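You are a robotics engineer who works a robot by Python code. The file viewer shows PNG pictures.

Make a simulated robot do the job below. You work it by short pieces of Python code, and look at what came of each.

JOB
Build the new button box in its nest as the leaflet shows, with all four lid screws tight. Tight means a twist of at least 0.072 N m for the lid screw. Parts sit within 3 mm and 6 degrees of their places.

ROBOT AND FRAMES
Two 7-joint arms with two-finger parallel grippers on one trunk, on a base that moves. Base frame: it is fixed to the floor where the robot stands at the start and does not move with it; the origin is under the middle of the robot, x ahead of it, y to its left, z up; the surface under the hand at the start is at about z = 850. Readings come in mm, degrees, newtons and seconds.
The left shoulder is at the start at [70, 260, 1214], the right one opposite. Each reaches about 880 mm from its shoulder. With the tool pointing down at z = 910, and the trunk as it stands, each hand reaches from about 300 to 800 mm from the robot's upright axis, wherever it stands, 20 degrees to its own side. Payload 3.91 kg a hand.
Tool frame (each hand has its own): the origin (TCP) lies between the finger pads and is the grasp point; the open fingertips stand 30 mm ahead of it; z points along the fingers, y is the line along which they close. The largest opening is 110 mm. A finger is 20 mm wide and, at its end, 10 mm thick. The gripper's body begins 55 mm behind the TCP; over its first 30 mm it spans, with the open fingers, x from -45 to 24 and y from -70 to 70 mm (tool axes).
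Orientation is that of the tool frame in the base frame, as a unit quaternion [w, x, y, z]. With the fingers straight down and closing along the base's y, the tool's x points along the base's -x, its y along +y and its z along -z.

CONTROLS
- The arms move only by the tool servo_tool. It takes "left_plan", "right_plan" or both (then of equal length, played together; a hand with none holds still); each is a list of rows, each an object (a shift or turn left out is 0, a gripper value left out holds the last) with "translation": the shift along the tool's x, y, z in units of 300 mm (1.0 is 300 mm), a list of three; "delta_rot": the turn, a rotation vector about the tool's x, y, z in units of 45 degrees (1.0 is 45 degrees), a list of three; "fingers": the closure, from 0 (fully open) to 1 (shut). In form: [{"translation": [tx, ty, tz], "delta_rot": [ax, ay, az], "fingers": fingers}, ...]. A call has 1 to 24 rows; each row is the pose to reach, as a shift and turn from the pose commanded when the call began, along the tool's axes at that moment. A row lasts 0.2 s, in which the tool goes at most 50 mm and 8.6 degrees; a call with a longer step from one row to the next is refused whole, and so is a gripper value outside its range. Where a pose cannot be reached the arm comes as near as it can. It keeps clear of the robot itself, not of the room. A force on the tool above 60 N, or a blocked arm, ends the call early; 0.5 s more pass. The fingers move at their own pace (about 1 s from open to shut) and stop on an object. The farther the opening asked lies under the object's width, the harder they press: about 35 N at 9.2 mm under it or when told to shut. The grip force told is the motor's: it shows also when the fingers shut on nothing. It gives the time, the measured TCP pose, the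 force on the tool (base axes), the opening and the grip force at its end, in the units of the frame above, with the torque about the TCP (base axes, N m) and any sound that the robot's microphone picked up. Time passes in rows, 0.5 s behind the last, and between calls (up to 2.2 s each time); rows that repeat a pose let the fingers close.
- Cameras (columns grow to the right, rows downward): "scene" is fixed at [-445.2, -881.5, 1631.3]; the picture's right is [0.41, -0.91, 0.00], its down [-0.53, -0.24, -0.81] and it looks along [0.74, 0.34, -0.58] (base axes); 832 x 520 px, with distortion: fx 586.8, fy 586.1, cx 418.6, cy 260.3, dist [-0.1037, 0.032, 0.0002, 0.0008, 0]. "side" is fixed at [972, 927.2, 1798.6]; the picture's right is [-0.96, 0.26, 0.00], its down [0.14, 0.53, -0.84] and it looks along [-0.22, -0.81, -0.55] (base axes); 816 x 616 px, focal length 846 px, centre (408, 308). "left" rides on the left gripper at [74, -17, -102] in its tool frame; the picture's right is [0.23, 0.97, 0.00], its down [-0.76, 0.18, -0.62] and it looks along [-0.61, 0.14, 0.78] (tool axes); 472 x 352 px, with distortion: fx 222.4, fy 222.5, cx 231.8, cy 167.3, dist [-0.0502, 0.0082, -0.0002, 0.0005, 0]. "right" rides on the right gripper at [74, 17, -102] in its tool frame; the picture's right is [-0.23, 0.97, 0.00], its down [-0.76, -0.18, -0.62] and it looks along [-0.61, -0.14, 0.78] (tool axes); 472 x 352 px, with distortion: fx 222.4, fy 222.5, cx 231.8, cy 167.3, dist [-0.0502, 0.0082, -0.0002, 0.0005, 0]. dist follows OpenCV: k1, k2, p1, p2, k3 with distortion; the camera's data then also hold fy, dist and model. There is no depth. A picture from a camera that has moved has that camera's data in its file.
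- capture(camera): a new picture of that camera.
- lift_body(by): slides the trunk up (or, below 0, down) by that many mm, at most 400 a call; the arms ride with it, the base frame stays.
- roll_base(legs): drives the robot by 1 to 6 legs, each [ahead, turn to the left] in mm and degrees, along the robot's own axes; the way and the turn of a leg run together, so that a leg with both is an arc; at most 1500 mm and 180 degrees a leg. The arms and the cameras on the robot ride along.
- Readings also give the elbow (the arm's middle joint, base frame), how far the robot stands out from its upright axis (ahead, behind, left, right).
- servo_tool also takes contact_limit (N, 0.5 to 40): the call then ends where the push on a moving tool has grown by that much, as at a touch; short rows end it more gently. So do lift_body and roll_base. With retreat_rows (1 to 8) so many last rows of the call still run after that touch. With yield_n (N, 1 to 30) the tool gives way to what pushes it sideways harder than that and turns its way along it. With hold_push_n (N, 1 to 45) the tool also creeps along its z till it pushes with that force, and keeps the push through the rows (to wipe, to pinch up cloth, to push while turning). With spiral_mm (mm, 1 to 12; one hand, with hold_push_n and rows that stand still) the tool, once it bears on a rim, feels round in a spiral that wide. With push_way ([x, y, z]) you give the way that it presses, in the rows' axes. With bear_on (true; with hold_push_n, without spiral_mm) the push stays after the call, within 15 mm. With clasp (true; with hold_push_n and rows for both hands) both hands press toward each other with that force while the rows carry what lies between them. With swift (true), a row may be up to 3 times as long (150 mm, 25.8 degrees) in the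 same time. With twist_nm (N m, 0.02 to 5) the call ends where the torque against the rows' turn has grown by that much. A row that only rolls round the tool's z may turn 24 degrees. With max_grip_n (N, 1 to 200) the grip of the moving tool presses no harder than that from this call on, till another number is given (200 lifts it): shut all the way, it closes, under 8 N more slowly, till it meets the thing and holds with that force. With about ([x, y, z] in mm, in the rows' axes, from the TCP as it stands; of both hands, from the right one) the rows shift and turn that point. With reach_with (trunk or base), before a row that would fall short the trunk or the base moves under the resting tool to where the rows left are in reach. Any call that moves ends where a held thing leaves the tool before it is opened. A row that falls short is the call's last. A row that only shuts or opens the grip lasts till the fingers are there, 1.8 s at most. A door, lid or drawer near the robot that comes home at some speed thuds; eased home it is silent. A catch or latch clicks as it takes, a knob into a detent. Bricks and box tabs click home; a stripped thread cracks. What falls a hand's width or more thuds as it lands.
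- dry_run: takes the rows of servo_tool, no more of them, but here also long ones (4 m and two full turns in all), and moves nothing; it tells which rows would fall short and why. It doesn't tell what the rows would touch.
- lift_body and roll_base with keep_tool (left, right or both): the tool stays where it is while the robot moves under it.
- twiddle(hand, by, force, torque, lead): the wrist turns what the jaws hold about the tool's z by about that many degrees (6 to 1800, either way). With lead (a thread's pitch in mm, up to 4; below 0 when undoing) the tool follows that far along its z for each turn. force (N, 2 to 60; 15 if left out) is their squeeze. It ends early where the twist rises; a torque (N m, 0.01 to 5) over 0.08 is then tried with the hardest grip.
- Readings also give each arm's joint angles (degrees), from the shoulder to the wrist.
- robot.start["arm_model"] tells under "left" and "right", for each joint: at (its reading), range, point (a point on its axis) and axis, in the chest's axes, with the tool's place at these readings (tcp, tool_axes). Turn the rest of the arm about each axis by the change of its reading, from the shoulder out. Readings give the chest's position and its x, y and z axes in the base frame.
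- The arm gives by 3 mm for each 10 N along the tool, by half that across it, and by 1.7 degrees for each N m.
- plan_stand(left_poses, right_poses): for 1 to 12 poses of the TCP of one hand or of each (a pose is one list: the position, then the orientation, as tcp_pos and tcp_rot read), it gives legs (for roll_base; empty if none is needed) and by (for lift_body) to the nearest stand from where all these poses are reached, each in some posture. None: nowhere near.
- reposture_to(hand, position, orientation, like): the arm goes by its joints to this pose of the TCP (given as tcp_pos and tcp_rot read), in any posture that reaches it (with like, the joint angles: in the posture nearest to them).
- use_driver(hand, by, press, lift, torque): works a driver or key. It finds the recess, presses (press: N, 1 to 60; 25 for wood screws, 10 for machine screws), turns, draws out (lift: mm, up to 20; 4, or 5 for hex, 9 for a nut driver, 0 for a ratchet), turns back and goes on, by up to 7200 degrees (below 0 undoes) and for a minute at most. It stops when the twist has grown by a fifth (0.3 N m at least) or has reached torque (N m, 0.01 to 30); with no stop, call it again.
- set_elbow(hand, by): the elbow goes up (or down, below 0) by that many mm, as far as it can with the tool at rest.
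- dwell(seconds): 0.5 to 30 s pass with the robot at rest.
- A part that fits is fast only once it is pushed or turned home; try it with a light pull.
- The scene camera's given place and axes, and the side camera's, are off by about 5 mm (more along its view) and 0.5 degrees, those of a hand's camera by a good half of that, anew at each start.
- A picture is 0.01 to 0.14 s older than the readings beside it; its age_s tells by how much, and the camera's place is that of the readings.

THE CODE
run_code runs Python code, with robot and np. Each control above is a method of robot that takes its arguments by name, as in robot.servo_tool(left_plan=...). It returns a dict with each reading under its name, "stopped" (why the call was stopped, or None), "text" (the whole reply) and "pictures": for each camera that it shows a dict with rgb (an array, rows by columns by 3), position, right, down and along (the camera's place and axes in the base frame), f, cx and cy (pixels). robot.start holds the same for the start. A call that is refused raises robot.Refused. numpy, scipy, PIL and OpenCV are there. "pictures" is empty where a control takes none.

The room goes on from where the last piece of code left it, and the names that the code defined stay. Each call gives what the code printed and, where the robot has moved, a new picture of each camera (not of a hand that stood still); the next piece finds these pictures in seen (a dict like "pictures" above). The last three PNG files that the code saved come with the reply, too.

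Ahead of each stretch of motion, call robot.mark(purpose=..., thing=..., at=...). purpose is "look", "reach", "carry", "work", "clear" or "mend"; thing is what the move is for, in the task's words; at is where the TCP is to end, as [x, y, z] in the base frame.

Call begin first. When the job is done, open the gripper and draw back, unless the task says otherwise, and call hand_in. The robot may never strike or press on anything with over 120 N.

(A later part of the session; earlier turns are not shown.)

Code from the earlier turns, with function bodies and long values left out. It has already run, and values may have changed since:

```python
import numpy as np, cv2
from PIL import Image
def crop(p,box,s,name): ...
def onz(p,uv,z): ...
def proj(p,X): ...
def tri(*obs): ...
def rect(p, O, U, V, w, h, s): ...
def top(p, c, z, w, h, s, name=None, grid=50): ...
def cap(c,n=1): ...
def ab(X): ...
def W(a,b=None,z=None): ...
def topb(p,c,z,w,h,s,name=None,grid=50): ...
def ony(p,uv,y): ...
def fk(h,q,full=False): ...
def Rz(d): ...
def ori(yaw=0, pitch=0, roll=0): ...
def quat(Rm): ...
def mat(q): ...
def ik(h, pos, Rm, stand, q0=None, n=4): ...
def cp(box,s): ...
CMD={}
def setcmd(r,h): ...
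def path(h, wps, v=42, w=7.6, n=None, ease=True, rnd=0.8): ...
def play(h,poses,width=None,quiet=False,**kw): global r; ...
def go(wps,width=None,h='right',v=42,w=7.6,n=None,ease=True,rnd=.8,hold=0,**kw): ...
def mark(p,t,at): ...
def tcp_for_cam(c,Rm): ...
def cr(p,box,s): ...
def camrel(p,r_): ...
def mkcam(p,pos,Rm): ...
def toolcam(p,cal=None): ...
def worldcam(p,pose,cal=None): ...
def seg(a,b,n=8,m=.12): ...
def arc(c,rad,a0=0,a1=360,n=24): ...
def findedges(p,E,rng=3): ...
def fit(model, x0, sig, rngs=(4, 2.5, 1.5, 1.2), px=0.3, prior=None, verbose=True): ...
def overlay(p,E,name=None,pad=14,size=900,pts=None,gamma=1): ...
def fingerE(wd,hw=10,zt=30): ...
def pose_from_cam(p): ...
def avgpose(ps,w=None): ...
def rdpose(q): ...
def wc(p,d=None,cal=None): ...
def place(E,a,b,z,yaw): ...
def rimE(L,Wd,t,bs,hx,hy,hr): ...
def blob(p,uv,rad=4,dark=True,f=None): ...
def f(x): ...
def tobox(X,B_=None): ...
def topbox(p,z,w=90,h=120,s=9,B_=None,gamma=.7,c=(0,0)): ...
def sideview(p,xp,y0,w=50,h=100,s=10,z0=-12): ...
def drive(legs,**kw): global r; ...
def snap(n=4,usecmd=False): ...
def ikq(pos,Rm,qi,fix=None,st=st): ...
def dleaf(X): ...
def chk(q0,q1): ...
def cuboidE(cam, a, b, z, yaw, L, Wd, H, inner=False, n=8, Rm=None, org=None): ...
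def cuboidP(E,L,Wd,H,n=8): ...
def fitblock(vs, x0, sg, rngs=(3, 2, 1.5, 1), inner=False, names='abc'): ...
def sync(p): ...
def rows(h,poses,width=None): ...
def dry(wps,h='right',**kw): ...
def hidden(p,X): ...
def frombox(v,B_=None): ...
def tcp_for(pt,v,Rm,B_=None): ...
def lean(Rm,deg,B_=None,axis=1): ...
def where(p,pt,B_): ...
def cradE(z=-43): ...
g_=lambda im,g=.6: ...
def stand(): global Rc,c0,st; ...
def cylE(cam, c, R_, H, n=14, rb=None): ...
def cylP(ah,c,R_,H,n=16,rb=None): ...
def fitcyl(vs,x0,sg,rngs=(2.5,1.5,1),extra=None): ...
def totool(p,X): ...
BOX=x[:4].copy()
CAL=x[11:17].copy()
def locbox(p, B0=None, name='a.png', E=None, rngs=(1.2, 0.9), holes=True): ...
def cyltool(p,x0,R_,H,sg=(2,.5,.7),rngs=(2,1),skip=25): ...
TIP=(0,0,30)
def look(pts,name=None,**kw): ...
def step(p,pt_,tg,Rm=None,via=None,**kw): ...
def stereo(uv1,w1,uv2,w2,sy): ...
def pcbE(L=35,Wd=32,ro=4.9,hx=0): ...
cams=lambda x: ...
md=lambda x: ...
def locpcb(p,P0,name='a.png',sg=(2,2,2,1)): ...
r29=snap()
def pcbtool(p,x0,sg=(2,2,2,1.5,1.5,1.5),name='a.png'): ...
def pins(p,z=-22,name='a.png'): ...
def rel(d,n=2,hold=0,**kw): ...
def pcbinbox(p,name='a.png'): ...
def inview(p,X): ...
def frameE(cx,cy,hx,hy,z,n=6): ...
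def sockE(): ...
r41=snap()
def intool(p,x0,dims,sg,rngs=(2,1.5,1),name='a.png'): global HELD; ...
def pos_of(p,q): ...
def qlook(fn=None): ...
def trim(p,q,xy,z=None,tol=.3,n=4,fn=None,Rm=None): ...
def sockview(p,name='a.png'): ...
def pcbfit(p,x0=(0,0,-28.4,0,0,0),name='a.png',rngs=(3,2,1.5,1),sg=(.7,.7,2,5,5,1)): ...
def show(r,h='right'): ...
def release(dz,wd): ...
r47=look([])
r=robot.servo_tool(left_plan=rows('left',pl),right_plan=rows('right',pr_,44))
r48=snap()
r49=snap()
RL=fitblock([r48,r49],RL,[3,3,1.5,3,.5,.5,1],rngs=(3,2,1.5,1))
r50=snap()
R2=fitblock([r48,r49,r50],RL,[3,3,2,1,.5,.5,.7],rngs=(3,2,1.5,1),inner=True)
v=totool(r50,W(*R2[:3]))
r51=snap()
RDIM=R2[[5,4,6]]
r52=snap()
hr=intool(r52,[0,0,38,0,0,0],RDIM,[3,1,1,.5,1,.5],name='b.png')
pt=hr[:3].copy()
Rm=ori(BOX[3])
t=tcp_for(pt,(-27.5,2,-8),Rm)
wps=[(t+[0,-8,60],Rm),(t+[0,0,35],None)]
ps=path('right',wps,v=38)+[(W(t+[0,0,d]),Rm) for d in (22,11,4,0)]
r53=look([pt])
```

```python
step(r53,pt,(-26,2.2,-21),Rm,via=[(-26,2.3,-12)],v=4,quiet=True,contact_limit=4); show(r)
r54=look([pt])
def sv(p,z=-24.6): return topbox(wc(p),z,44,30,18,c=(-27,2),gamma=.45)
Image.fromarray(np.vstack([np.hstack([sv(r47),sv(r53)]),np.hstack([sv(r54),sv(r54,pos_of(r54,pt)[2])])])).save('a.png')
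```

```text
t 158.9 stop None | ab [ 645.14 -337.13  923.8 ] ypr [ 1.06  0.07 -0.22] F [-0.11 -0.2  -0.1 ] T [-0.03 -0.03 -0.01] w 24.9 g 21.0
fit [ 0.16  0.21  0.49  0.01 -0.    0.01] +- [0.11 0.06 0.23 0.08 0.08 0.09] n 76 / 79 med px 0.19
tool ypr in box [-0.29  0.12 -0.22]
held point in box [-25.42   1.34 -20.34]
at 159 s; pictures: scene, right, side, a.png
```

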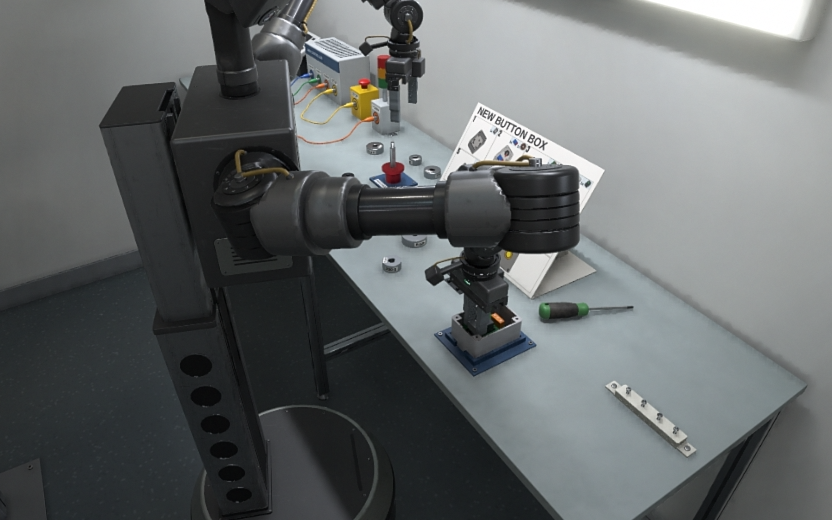

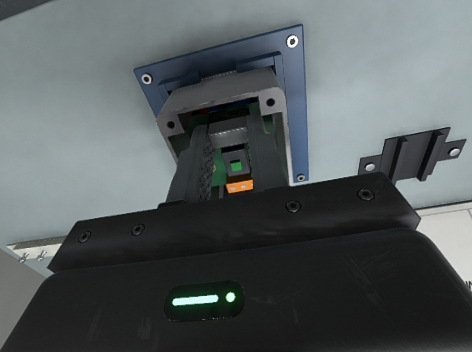

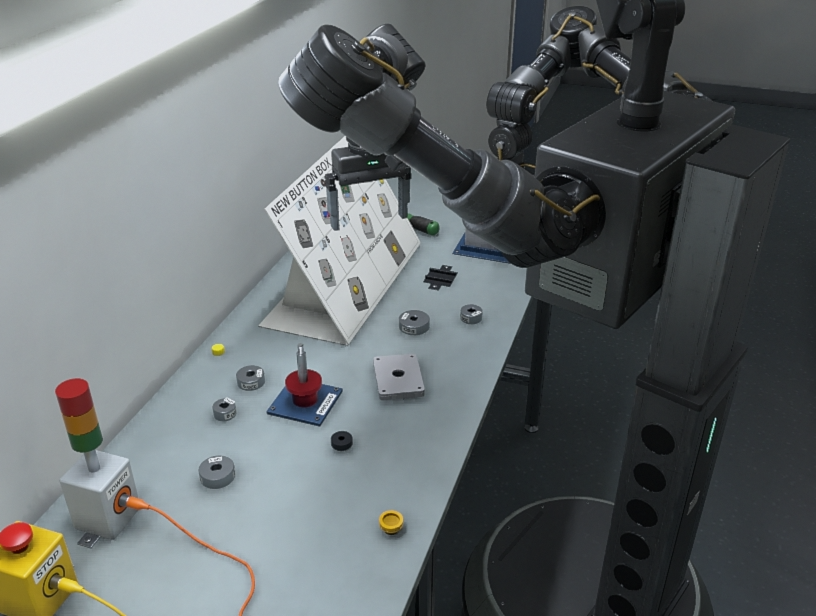

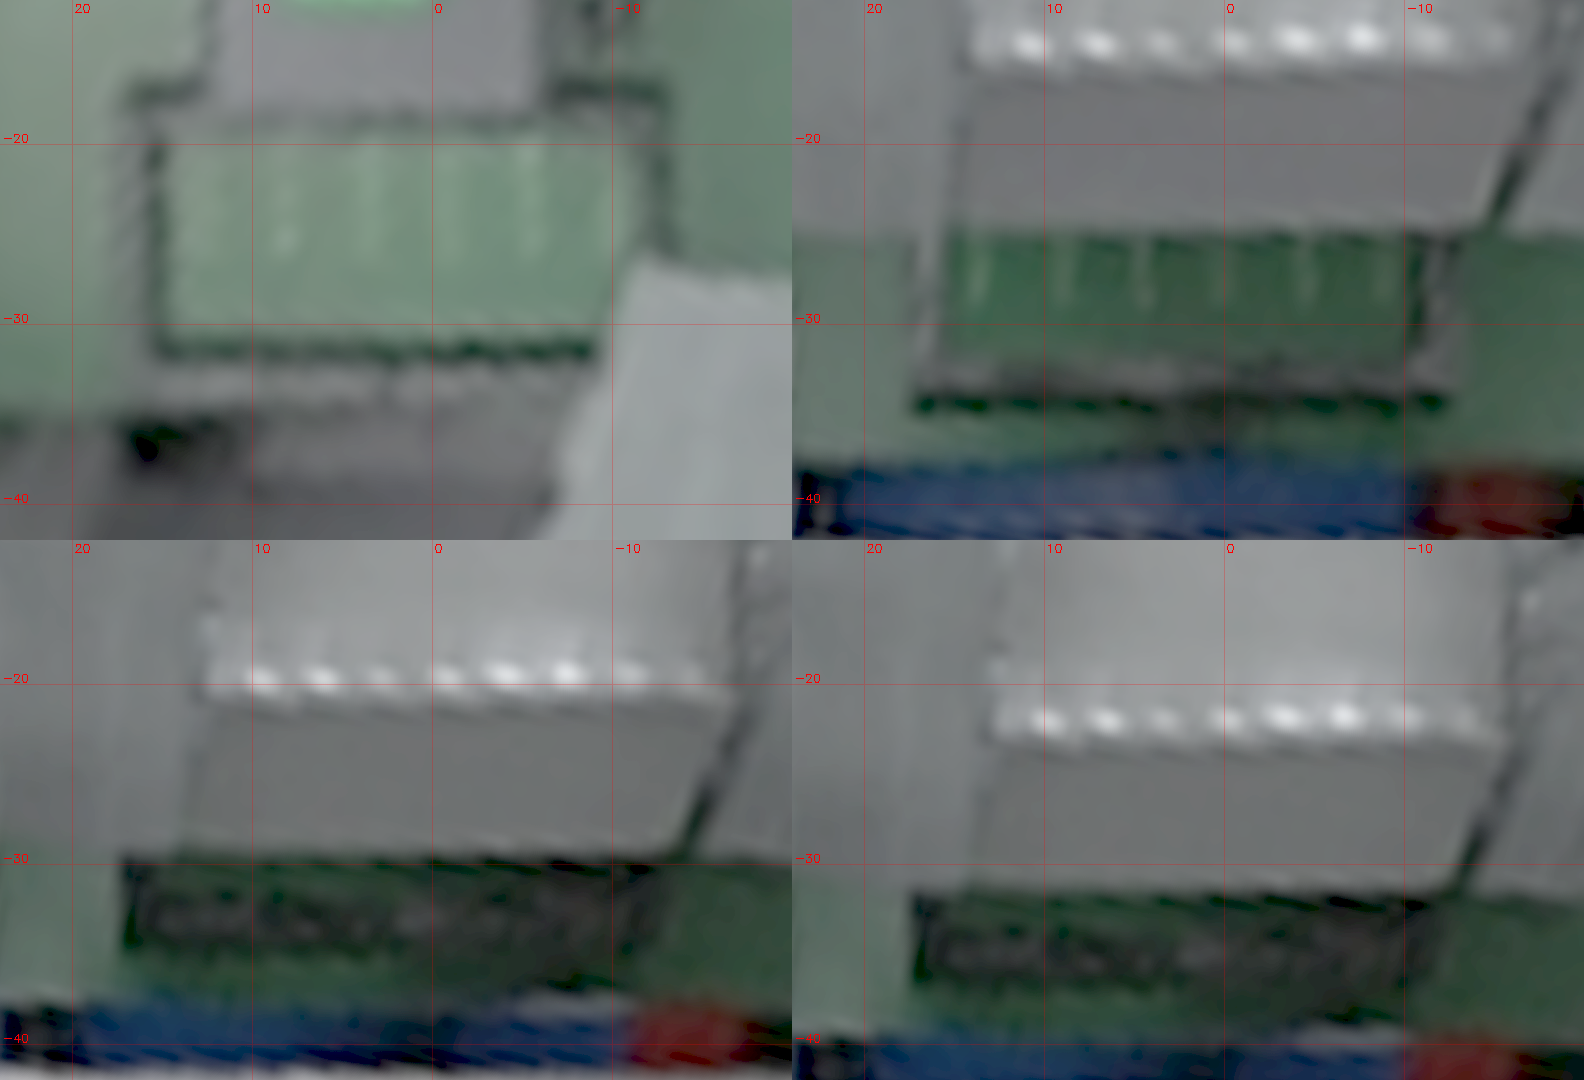

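```python
r55,v=trim(r54,pt,np.array([-25.65,2.15]),-22.7,tol=.25,Rm=ori(BOX[3]))
step(r55,pt,(v[0],v[1],-26.3),v=1.2,ease=False,quiet=True); show(r)
r56=look([pt])
def sv2(p): return topbox(wc(p),-24.4,70,110,8,c=(8,0),gamma=.5)
Image.fromarray(np.hstack([sv2(r53),sv2(r55),sv2(r56)])).save('a.png')
Image.fromarray(np.hstack([sv(r55),sv(r56)])).save('b.png')
```

```text
at [-25.42   1.34 -20.34]
  at [-26.57   3.   -22.32]
  at [-25.49   2.41 -22.59]
  at [-25.29   0.66 -22.69]
  at [-25.41   3.59 -22.76]
t 162.3 stop None | ab [ 644.73 -334.98  919.8 ] ypr [ 1.65  0.07 -0.22] F [ 0.03 -0.22  0.2 ] T [0.   0.03 0.  ] w 24.9 g 20.3
fit [ 0.44 -0.22  0.01  0.   -0.01 -0.  ] +- [0.11 0.06 0.2  0.08 0.08 0.09] n 75 / 76 med px 0.12
tool ypr in box [ 0.29  0.08 -0.22]
held point in box [-25.7    2.67 -25.68]
at 162 s; pictures: scene, right, side, a.png, b.png
```

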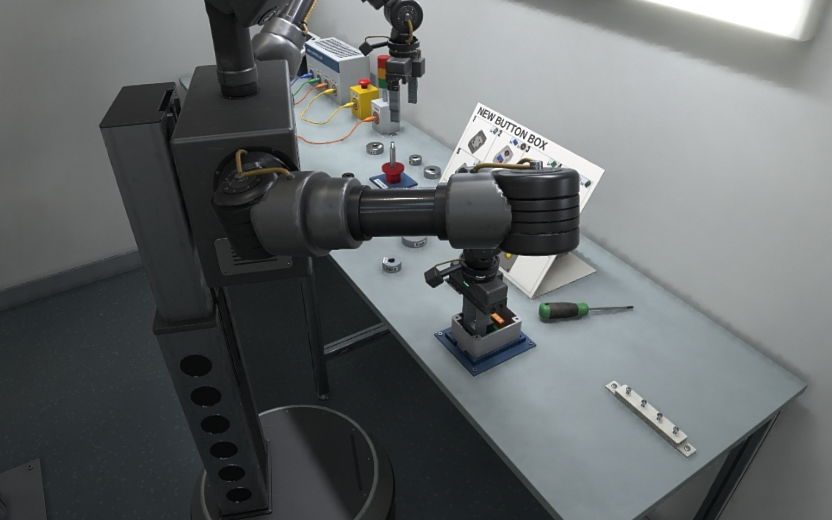

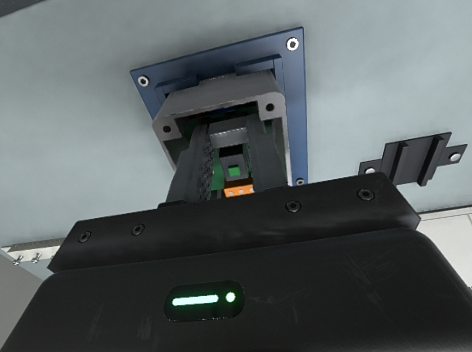

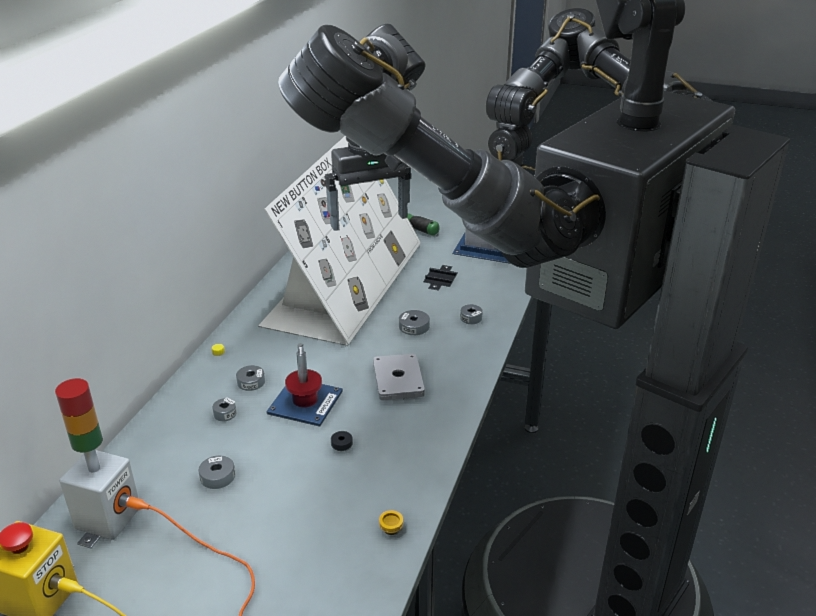

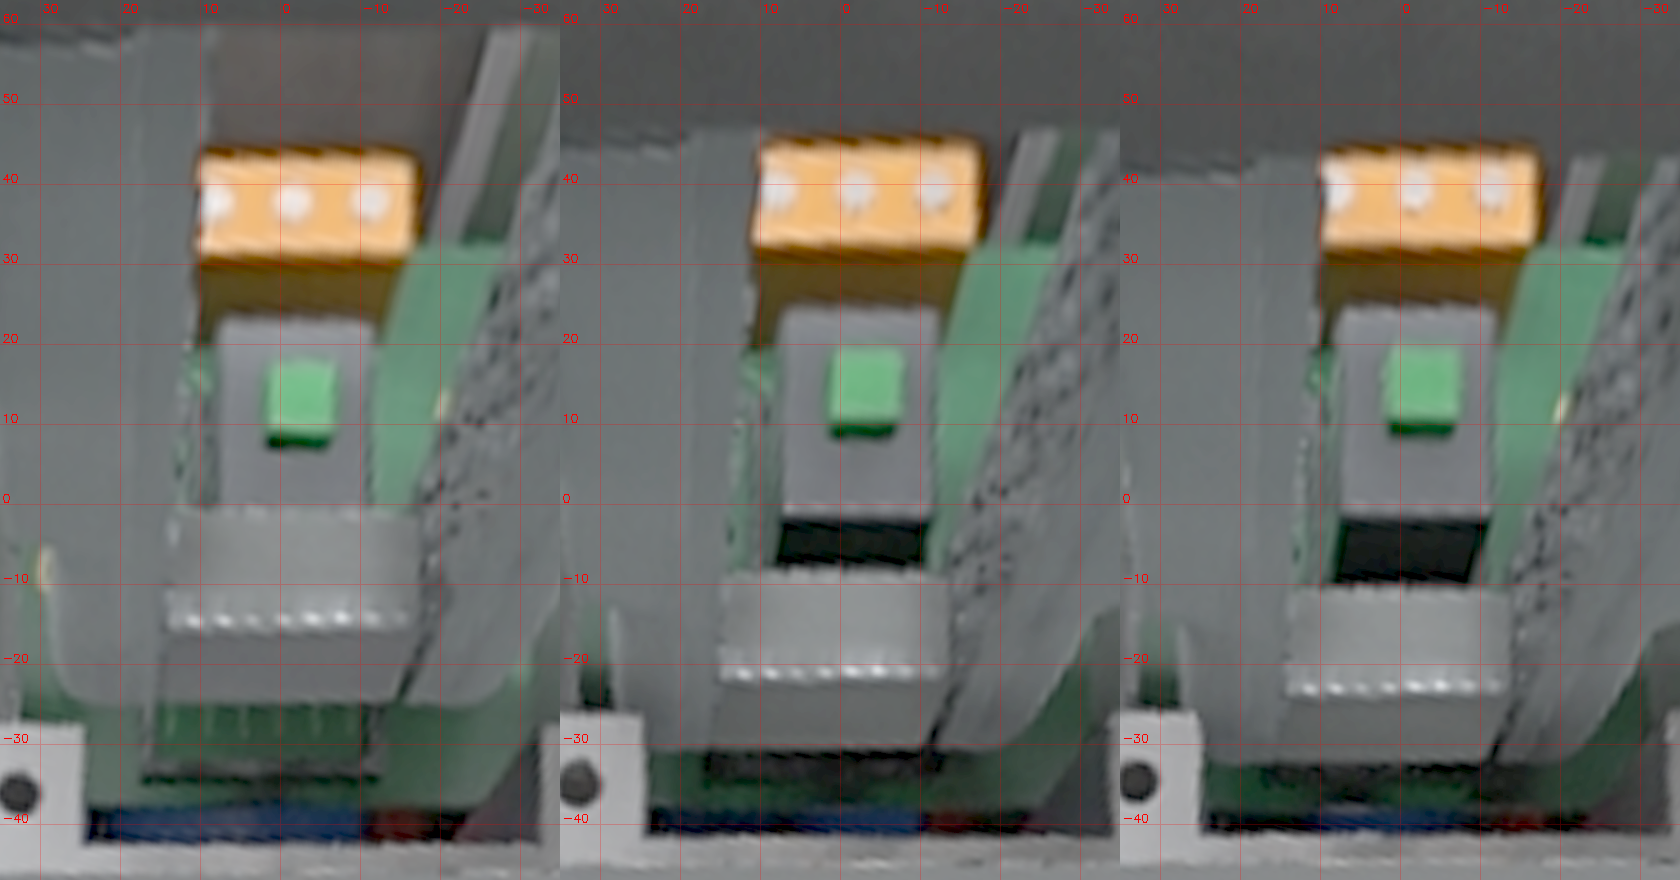

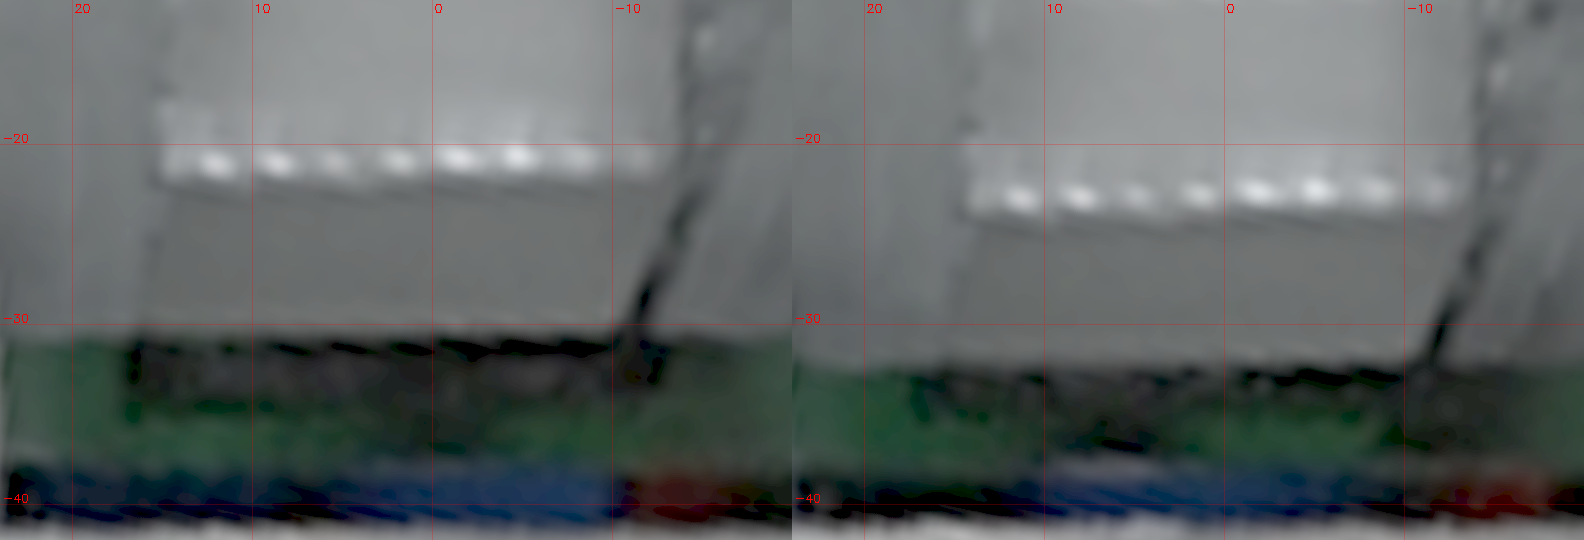

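```python
def btn(p):
    c=wc(p); u=blob(c,proj(c,frombox((-.5,0,-6.5))),9,dark=False,f=lambda g:g[...,1]-.5*g[...,0]-.5*g[...,2]+.3*g[...,1]); return tobox(onz(c,u,BOX[2]-6.5))
print([btn(p) for p in (r47,r53,r54,r55,r56)])
step(r56,pt,(-25.7,2.4,-28.2),n=3,ease=False,quiet=True); show(r)
r57=look([pt]); print(btn(r57))
Image.fromarray(np.hstack([sv2(r56),sv2(r57)])).save('a.png')
Image.fromarray(np.hstack([sv(r56),sv(r57)])).save('b.png')
```

```text
[array([-0.87,  0.49, -6.5 ]), array([ 0.59,  0.04, -6.5 ]), array([ 0.68,  0.26, -6.5 ]), array([ 0.69,  0.02, -6.5 ]), array([ 0.49,  0.11, -6.5 ])]
t 163.1 stop None | ab [ 645.36 -335.52  914.2 ] ypr [ 1.65  0.21 -0.3 ] F [-0.1   0.66 -0.3 ] T [-0.01 -0.02 -0.01] w 24.9 g 20.5
fit [-0.42  0.58  0.34  0.01 -0.01  0.03] +- [0.11 0.06 0.21 0.08 0.08 0.09] n 73 / 76 med px 0.21
tool ypr in box [ 0.32  0.17 -0.3 ]
held point in box [-26.01   2.76 -29.57]
[-1.6 -0.5 -6.5]
at 163 s; pictures: scene, right, side, a.png, b.png
```

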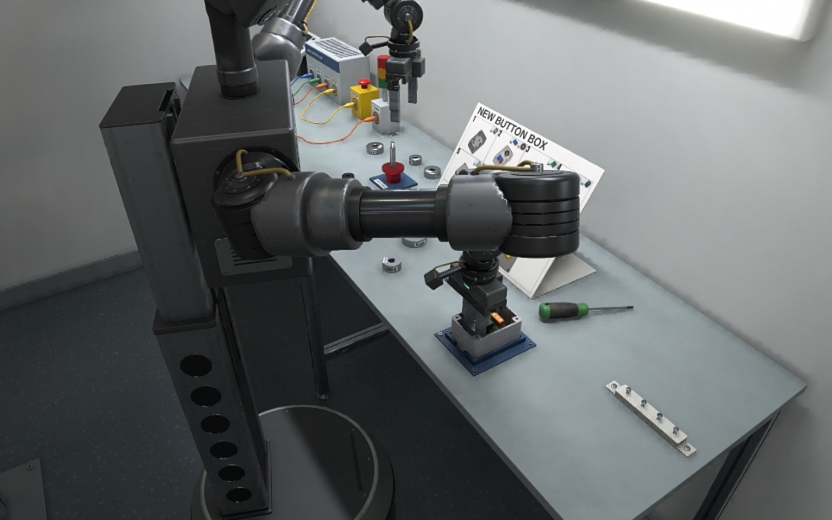

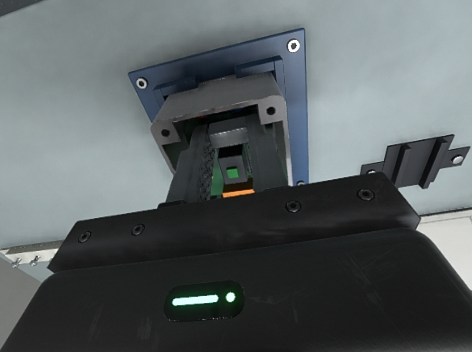

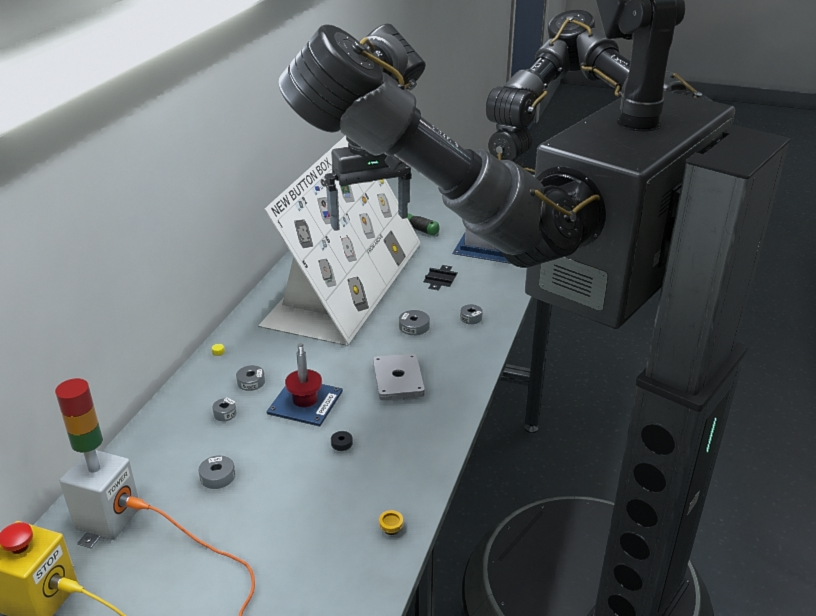

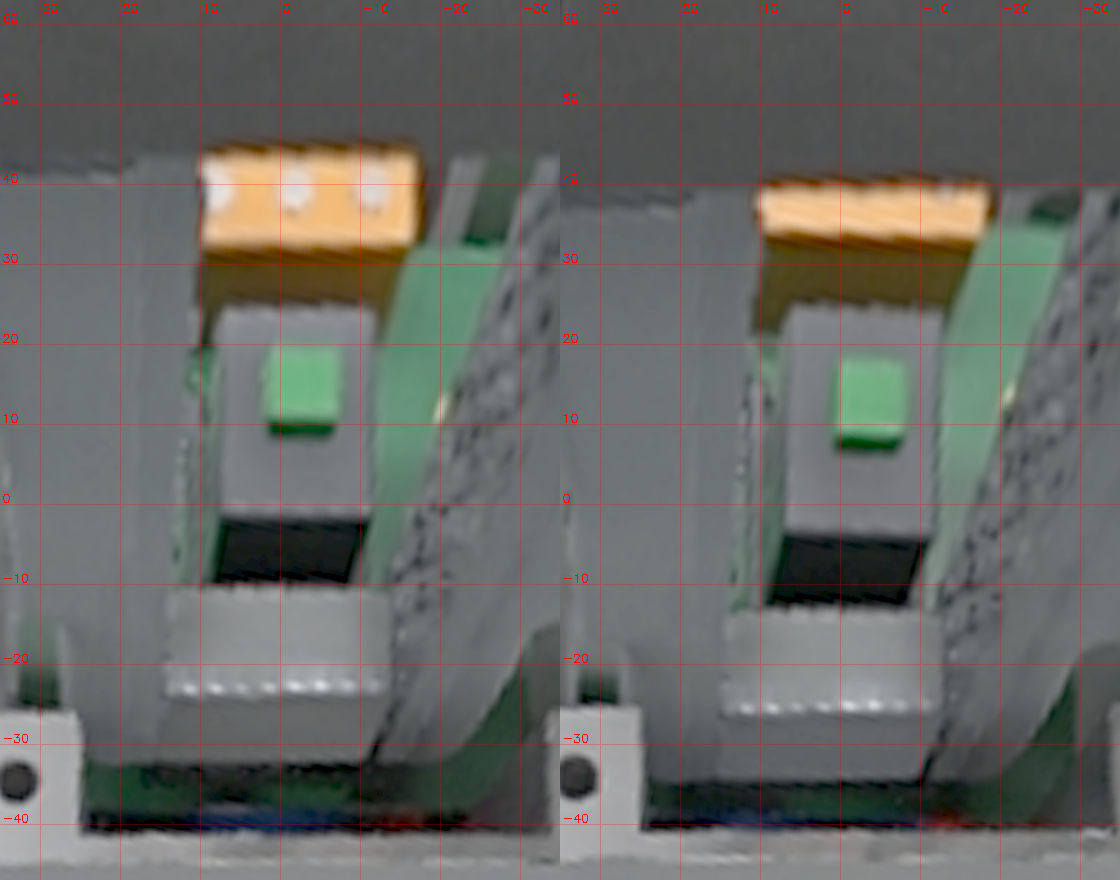

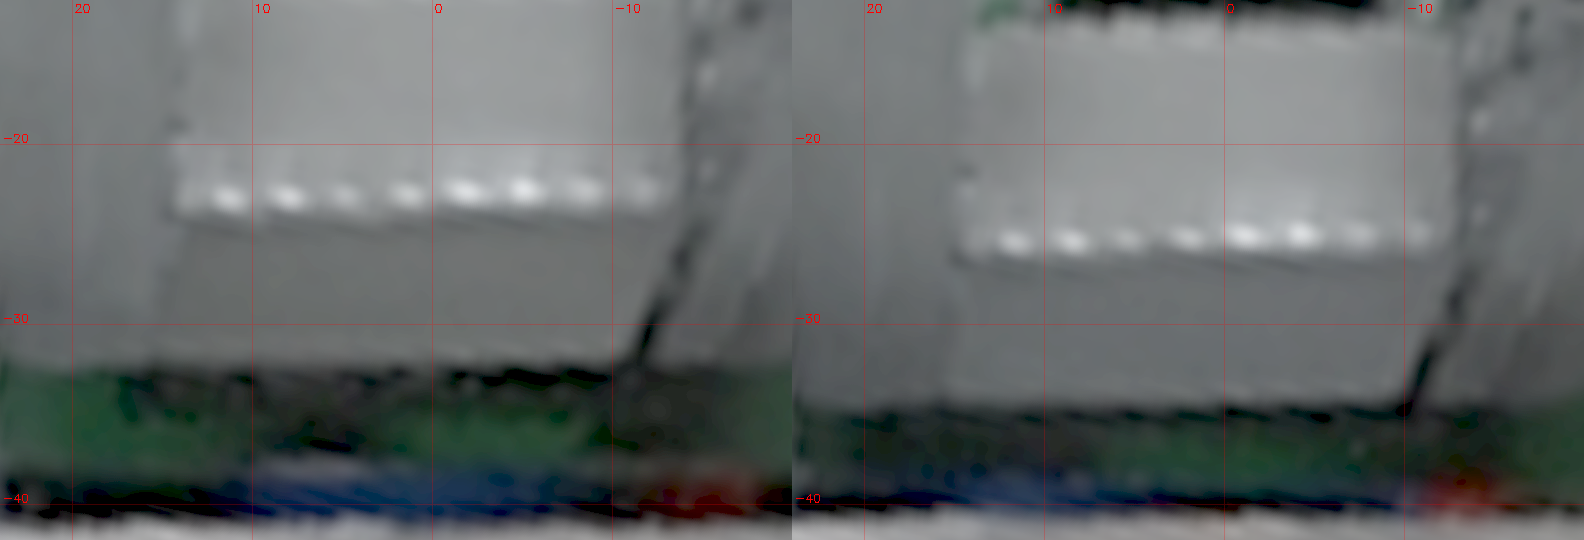

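```python
mark('clear','relay',(672,-337,950))
sync(r57); p0=release(1.6,32)
go([(p0+[0,0,16],None)],n=3,quiet=True)
HELD=None; r58=look([TIP]); print(btn(r58))
def relE(p,z=-28.4,x=-25.7):
    o=ab(frombox((x,2.15,z))); return place(cuboidP(cuboidE(wc(p),*o,BOX[3],11.7,25.7,15.8,inner=True),11.7,25.7,15.8),*o,BOX[3])
overlay(wc(r58),relE(r58),'a.png',gamma=.5,pad=35);
```

```text
t 164.3 stop None | ab [ 644.71 -335.12  917.  ] ypr [ 1.65  0.07 -0.22] F [ 0.84  1.07 -0.2 ] T [-0.01  0.01  0.02] w 32.2 g 0.0
fit [ 0.28  0.03 -0.38  0.01  0.   -0.19] +- [0.13 0.09 0.28 0.08 0.08 0.1 ] n 64 / 67 med px 0.19
tool ypr in box [ 0.12  0.17 -0.27]
held point in box [-24.7    3.69  -4.17]
[ 0.86  0.07 -6.5 ]
a.png origin [173  71] scale 8
at 165 s; pictures: scene, right, side, a.png
```

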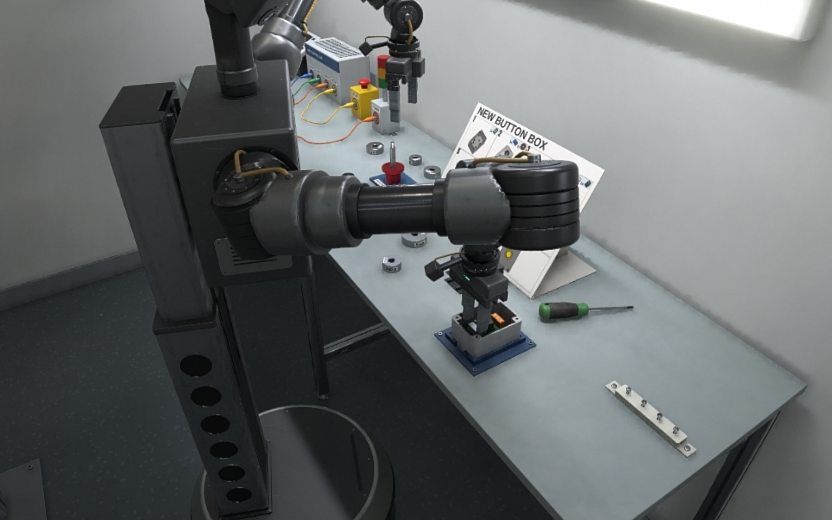

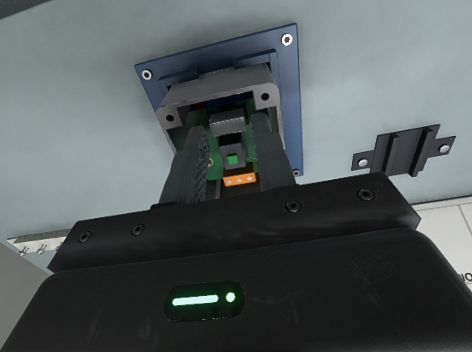

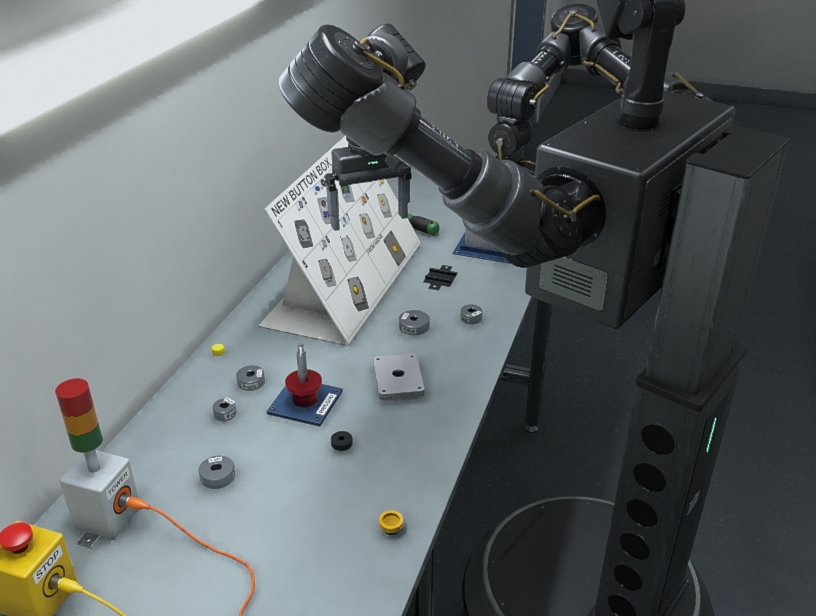

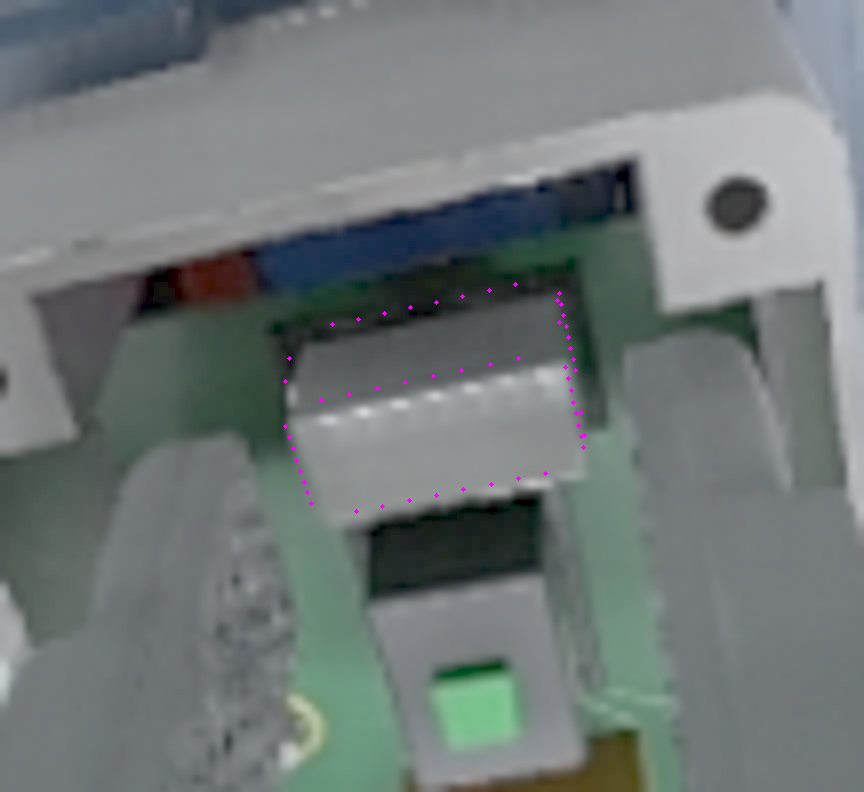

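```python
mark('work','relay',(672,-337,925))
sync(r58); Rm=ori(90+BOX[3])
wps=[(tcp_for(TIP,(-18,2,12),ori(15)),ori(15)),(tcp_for(TIP,(.7,1.5,14),ori(80)),ori(80)),(tcp_for(TIP,(.7,1.5,2),Rm),Rm),(tcp_for(TIP,(.7,1.5,-5),Rm),Rm)]
go(wps,width=43,v=8,w=8.3,quiet=True); show(r)
r59=look([TIP]); print(btn(r59))
def relfit(ps,name='a.png'):
    Es=[cuboidE(wc(p),*ab(frombox((-25.7,2.15,-28.4))),BOX[3],11.7,25.7,15.8,inner=True) for p in ps]
    Es=[[e for e in E if e[0]!=2 and e[4]==1] for E in Es]
    f=lambda x,E:place(cuboidP(E,11.5,25.5,15.8),*ab(frombox(x)),BOX[3])
    x0=np.array([-25.7,2.15,-27.7]); kp=[~hidden(p,f(x0,E)[:,0]) for p,E in zip(ps,Es)]
    md=lambda x:[(wc(p),f(x,E)[k]) for p,E,k in zip(ps,Es,kp)]
    x=fit(md,x0,[1,1,3],rngs=(2,1.5,1)); overlay(*md(x)[-1],name,gamma=.6,pad=40); return x
relfit([r58,r59])
```

```text
t 168.3 stop None | ab [ 669.78 -337.09  933.  ] ypr [91.46  0.16  0.3 ] F [-0.11 -0.2  -0.3 ] T [-0.02 -0.01  0.01] w 43.1 g 0.1
fit [ 0.28 -0.42  0.47  0.07  0.01 -0.08] +- [0.07 0.07 0.13 0.07 0.08 0.07] n 112 / 114 med px 0.20
tool ypr in box [90.06  0.21  0.27]
held point in box [-1.64  0.4  -4.  ]
[ 0.36  1.2  -6.5 ]
fit [-25.69   2.83 -25.92] +- [0.07 0.07 0.14] n 49 / 49 med px 0.20
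a.png origin [212  65] scale 7
at 168 s; pictures: scene, right, side, a.png
```

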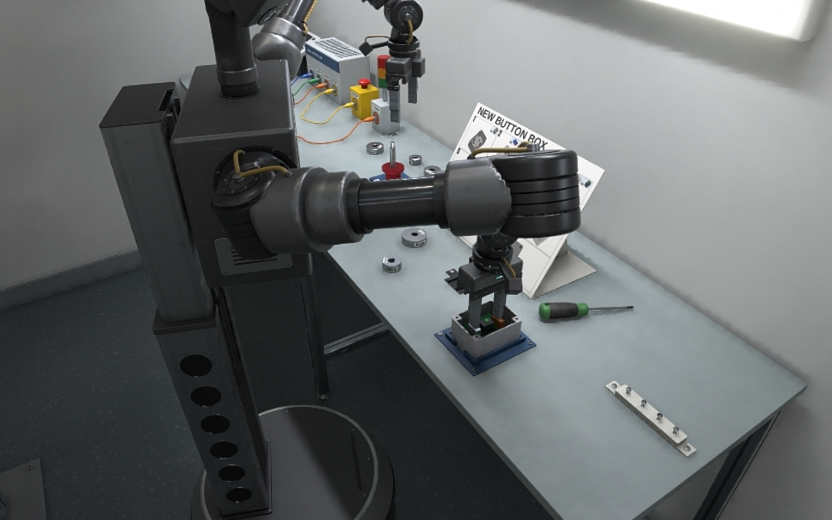

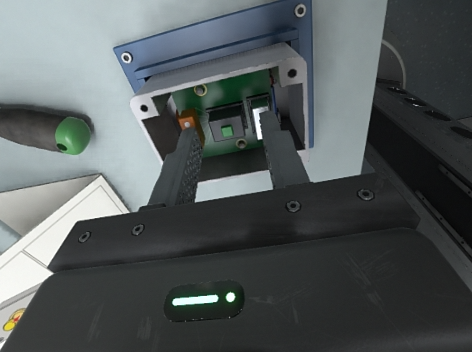

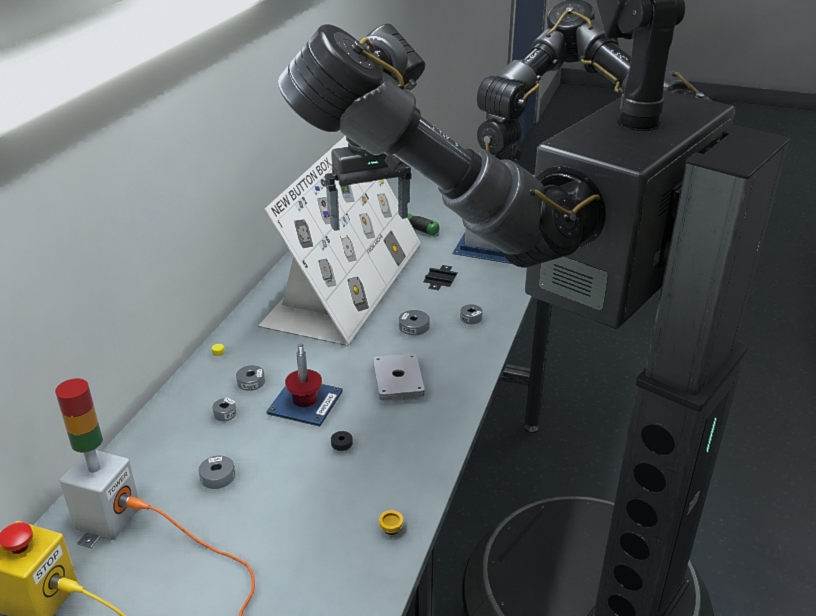

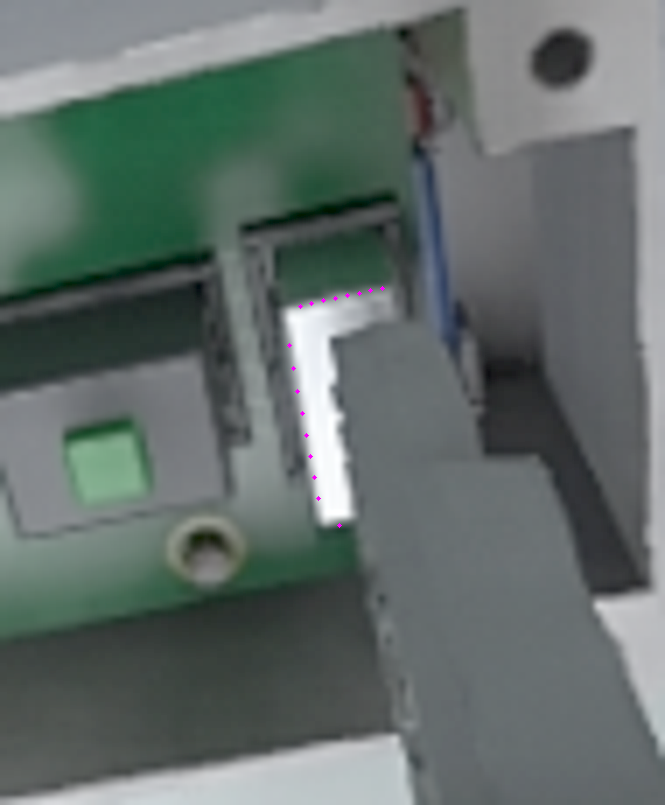

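```python
step(r59,TIP,(.5,1.6,-18),via=[(.5,1.6,-7.5)],v=1.5,ease=False,contact_limit=22,hold=1)
r60=look([TIP]); print(btn(r60)); crop(g_(r60['rgb']),(150,60,310,170),7,'a.png')
```

```text
t 170.7 stop None | ab [ 673.38 -334.57  925.6 ] ypr [91.46 -0.15  0.21] F [-1.62 -1.87 18.  ] T [-0.11  0.13  0.03] w 43.2 g 0.2
   >> heard snap
   read-cmd [1.01 1.54 6.38] q [104.7, 28.1, -117.9, 121.0, -65.6, 0.9, 70.0]
    right joints allow a turn about the tool's z of : [100.0, -240.0]
    heard : snap
fit [ 0.61 -0.74  0.51  0.07  0.01 -0.06] +- [0.07 0.06 0.12 0.07 0.08 0.07] n 109 / 116 med px 0.20
tool ypr in box [90.03 -0.07  0.13]
held point in box [  1.58   1.74 -10.4 ]
[ 0.27  0.88 -6.5 ]
at 171 s; pictures: scene, right, side, a.png
```

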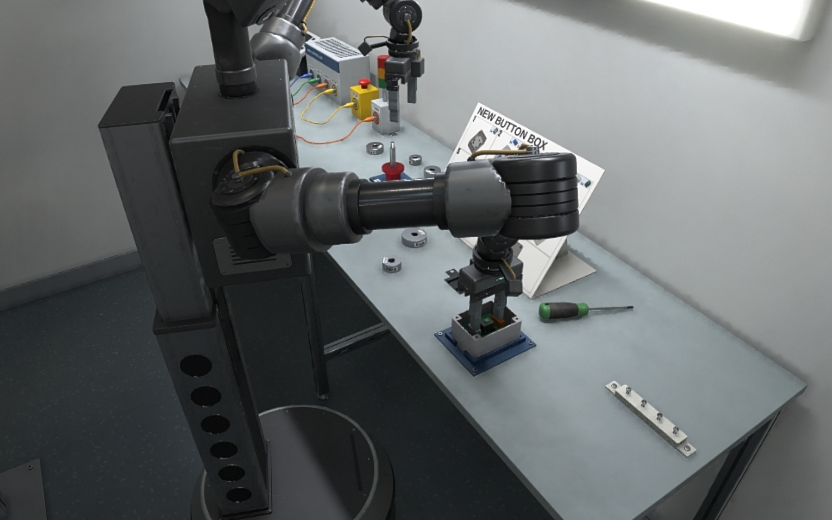

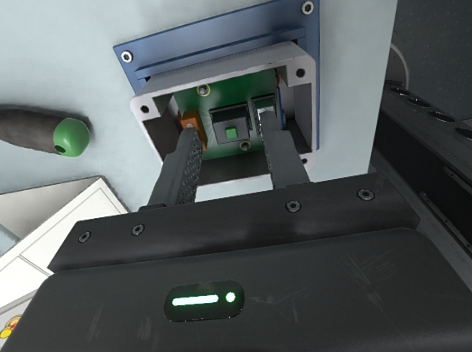

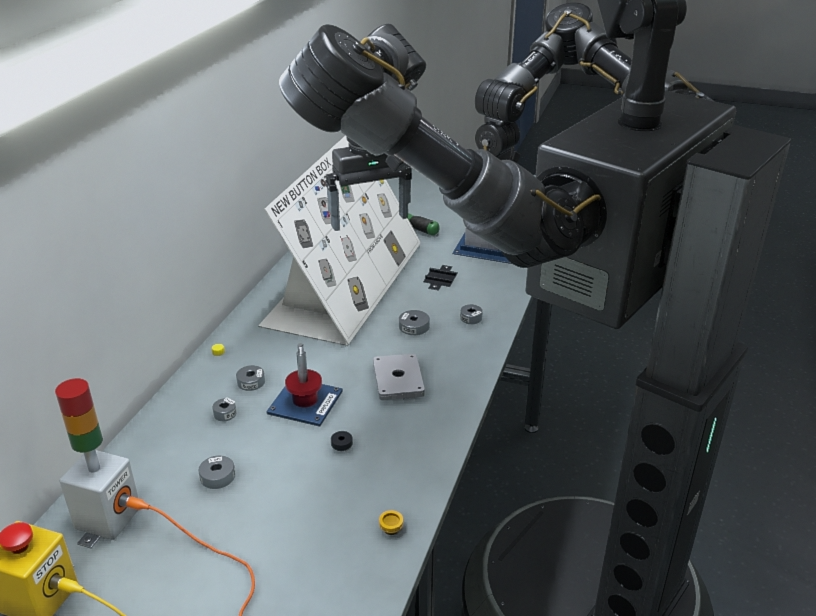

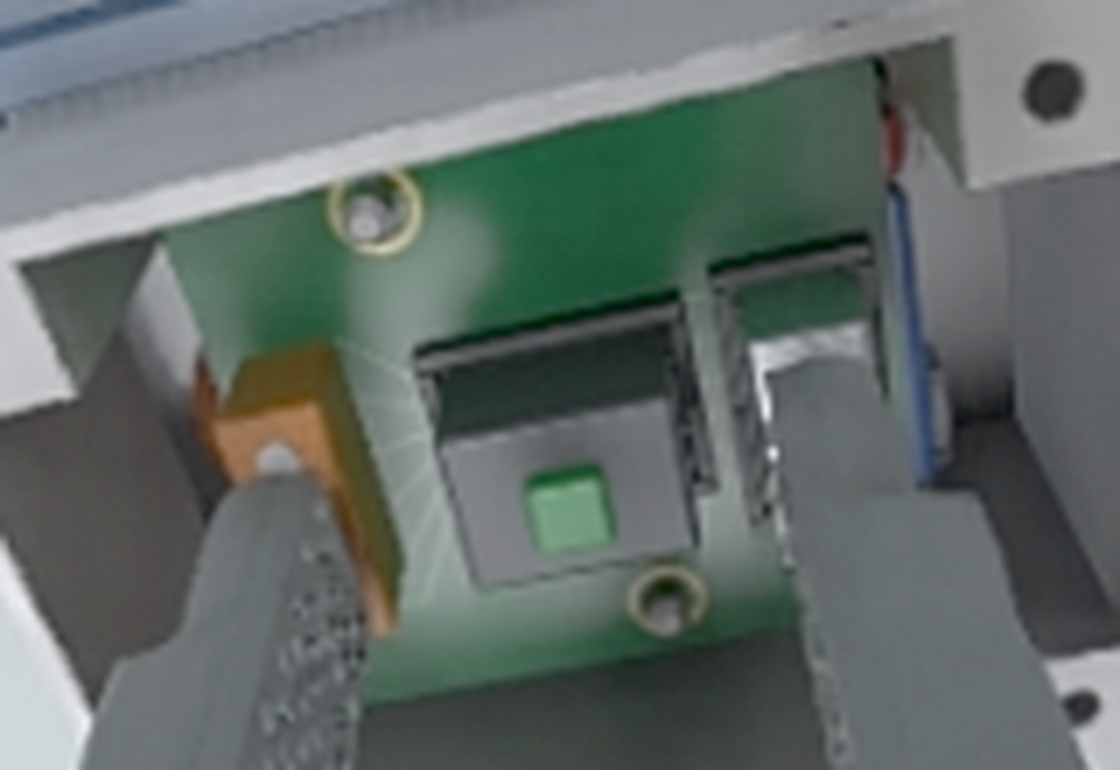

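```python
mark('clear','relay',(690,-300,1010))
sync(r60); p0=ab(CMD['right'][0])
go([(p0+[0,0,35],None),(p0+[12,22,80],ori(92))],v=22,quiet=True); show(r)
CAL=CAL+[1.1,.3,-1.9,0,0,0]; BOX=BOX+[0,0,1.4,0]
r61=look([]); xq=pcbfit(r61); print(btn(r61))
Image.fromarray(np.hstack([topb(wc(p),(690,195),866,160,160,4,None,20) for p in (r41,r29)])).save('b.png'); crop(r41,(5,95,100,180),9,'c.png')
```

```text
t 172.2 stop None | ab [ 683.85 -314.3  1000.2 ] ypr [91.72  0.11  0.2 ] F [-0.2   0.47 -0.2 ] T [ 0.01 -0.01 -0.05] w 43.1 g 0.1
fit [ 0.81 -0.08 -0.07  0.04 -0.    0.01] +- [0.15 0.14 0.17 0.08 0.08 0.06] n 165 / 165 med px 0.10
tool ypr in box [90.51  0.15  0.19]
fit [ -0.14   0.55 -28.     0.06   0.11  -0.54] +- [0.05 0.08 0.3  0.3  0.33 0.13] n 102 / 110 med px 0.19
a.png origin [179   2] scale 8
[ 0.03  0.68 -6.5 ]
at 172 s; pictures: scene, right, side, a.png, b.png, c.png
```

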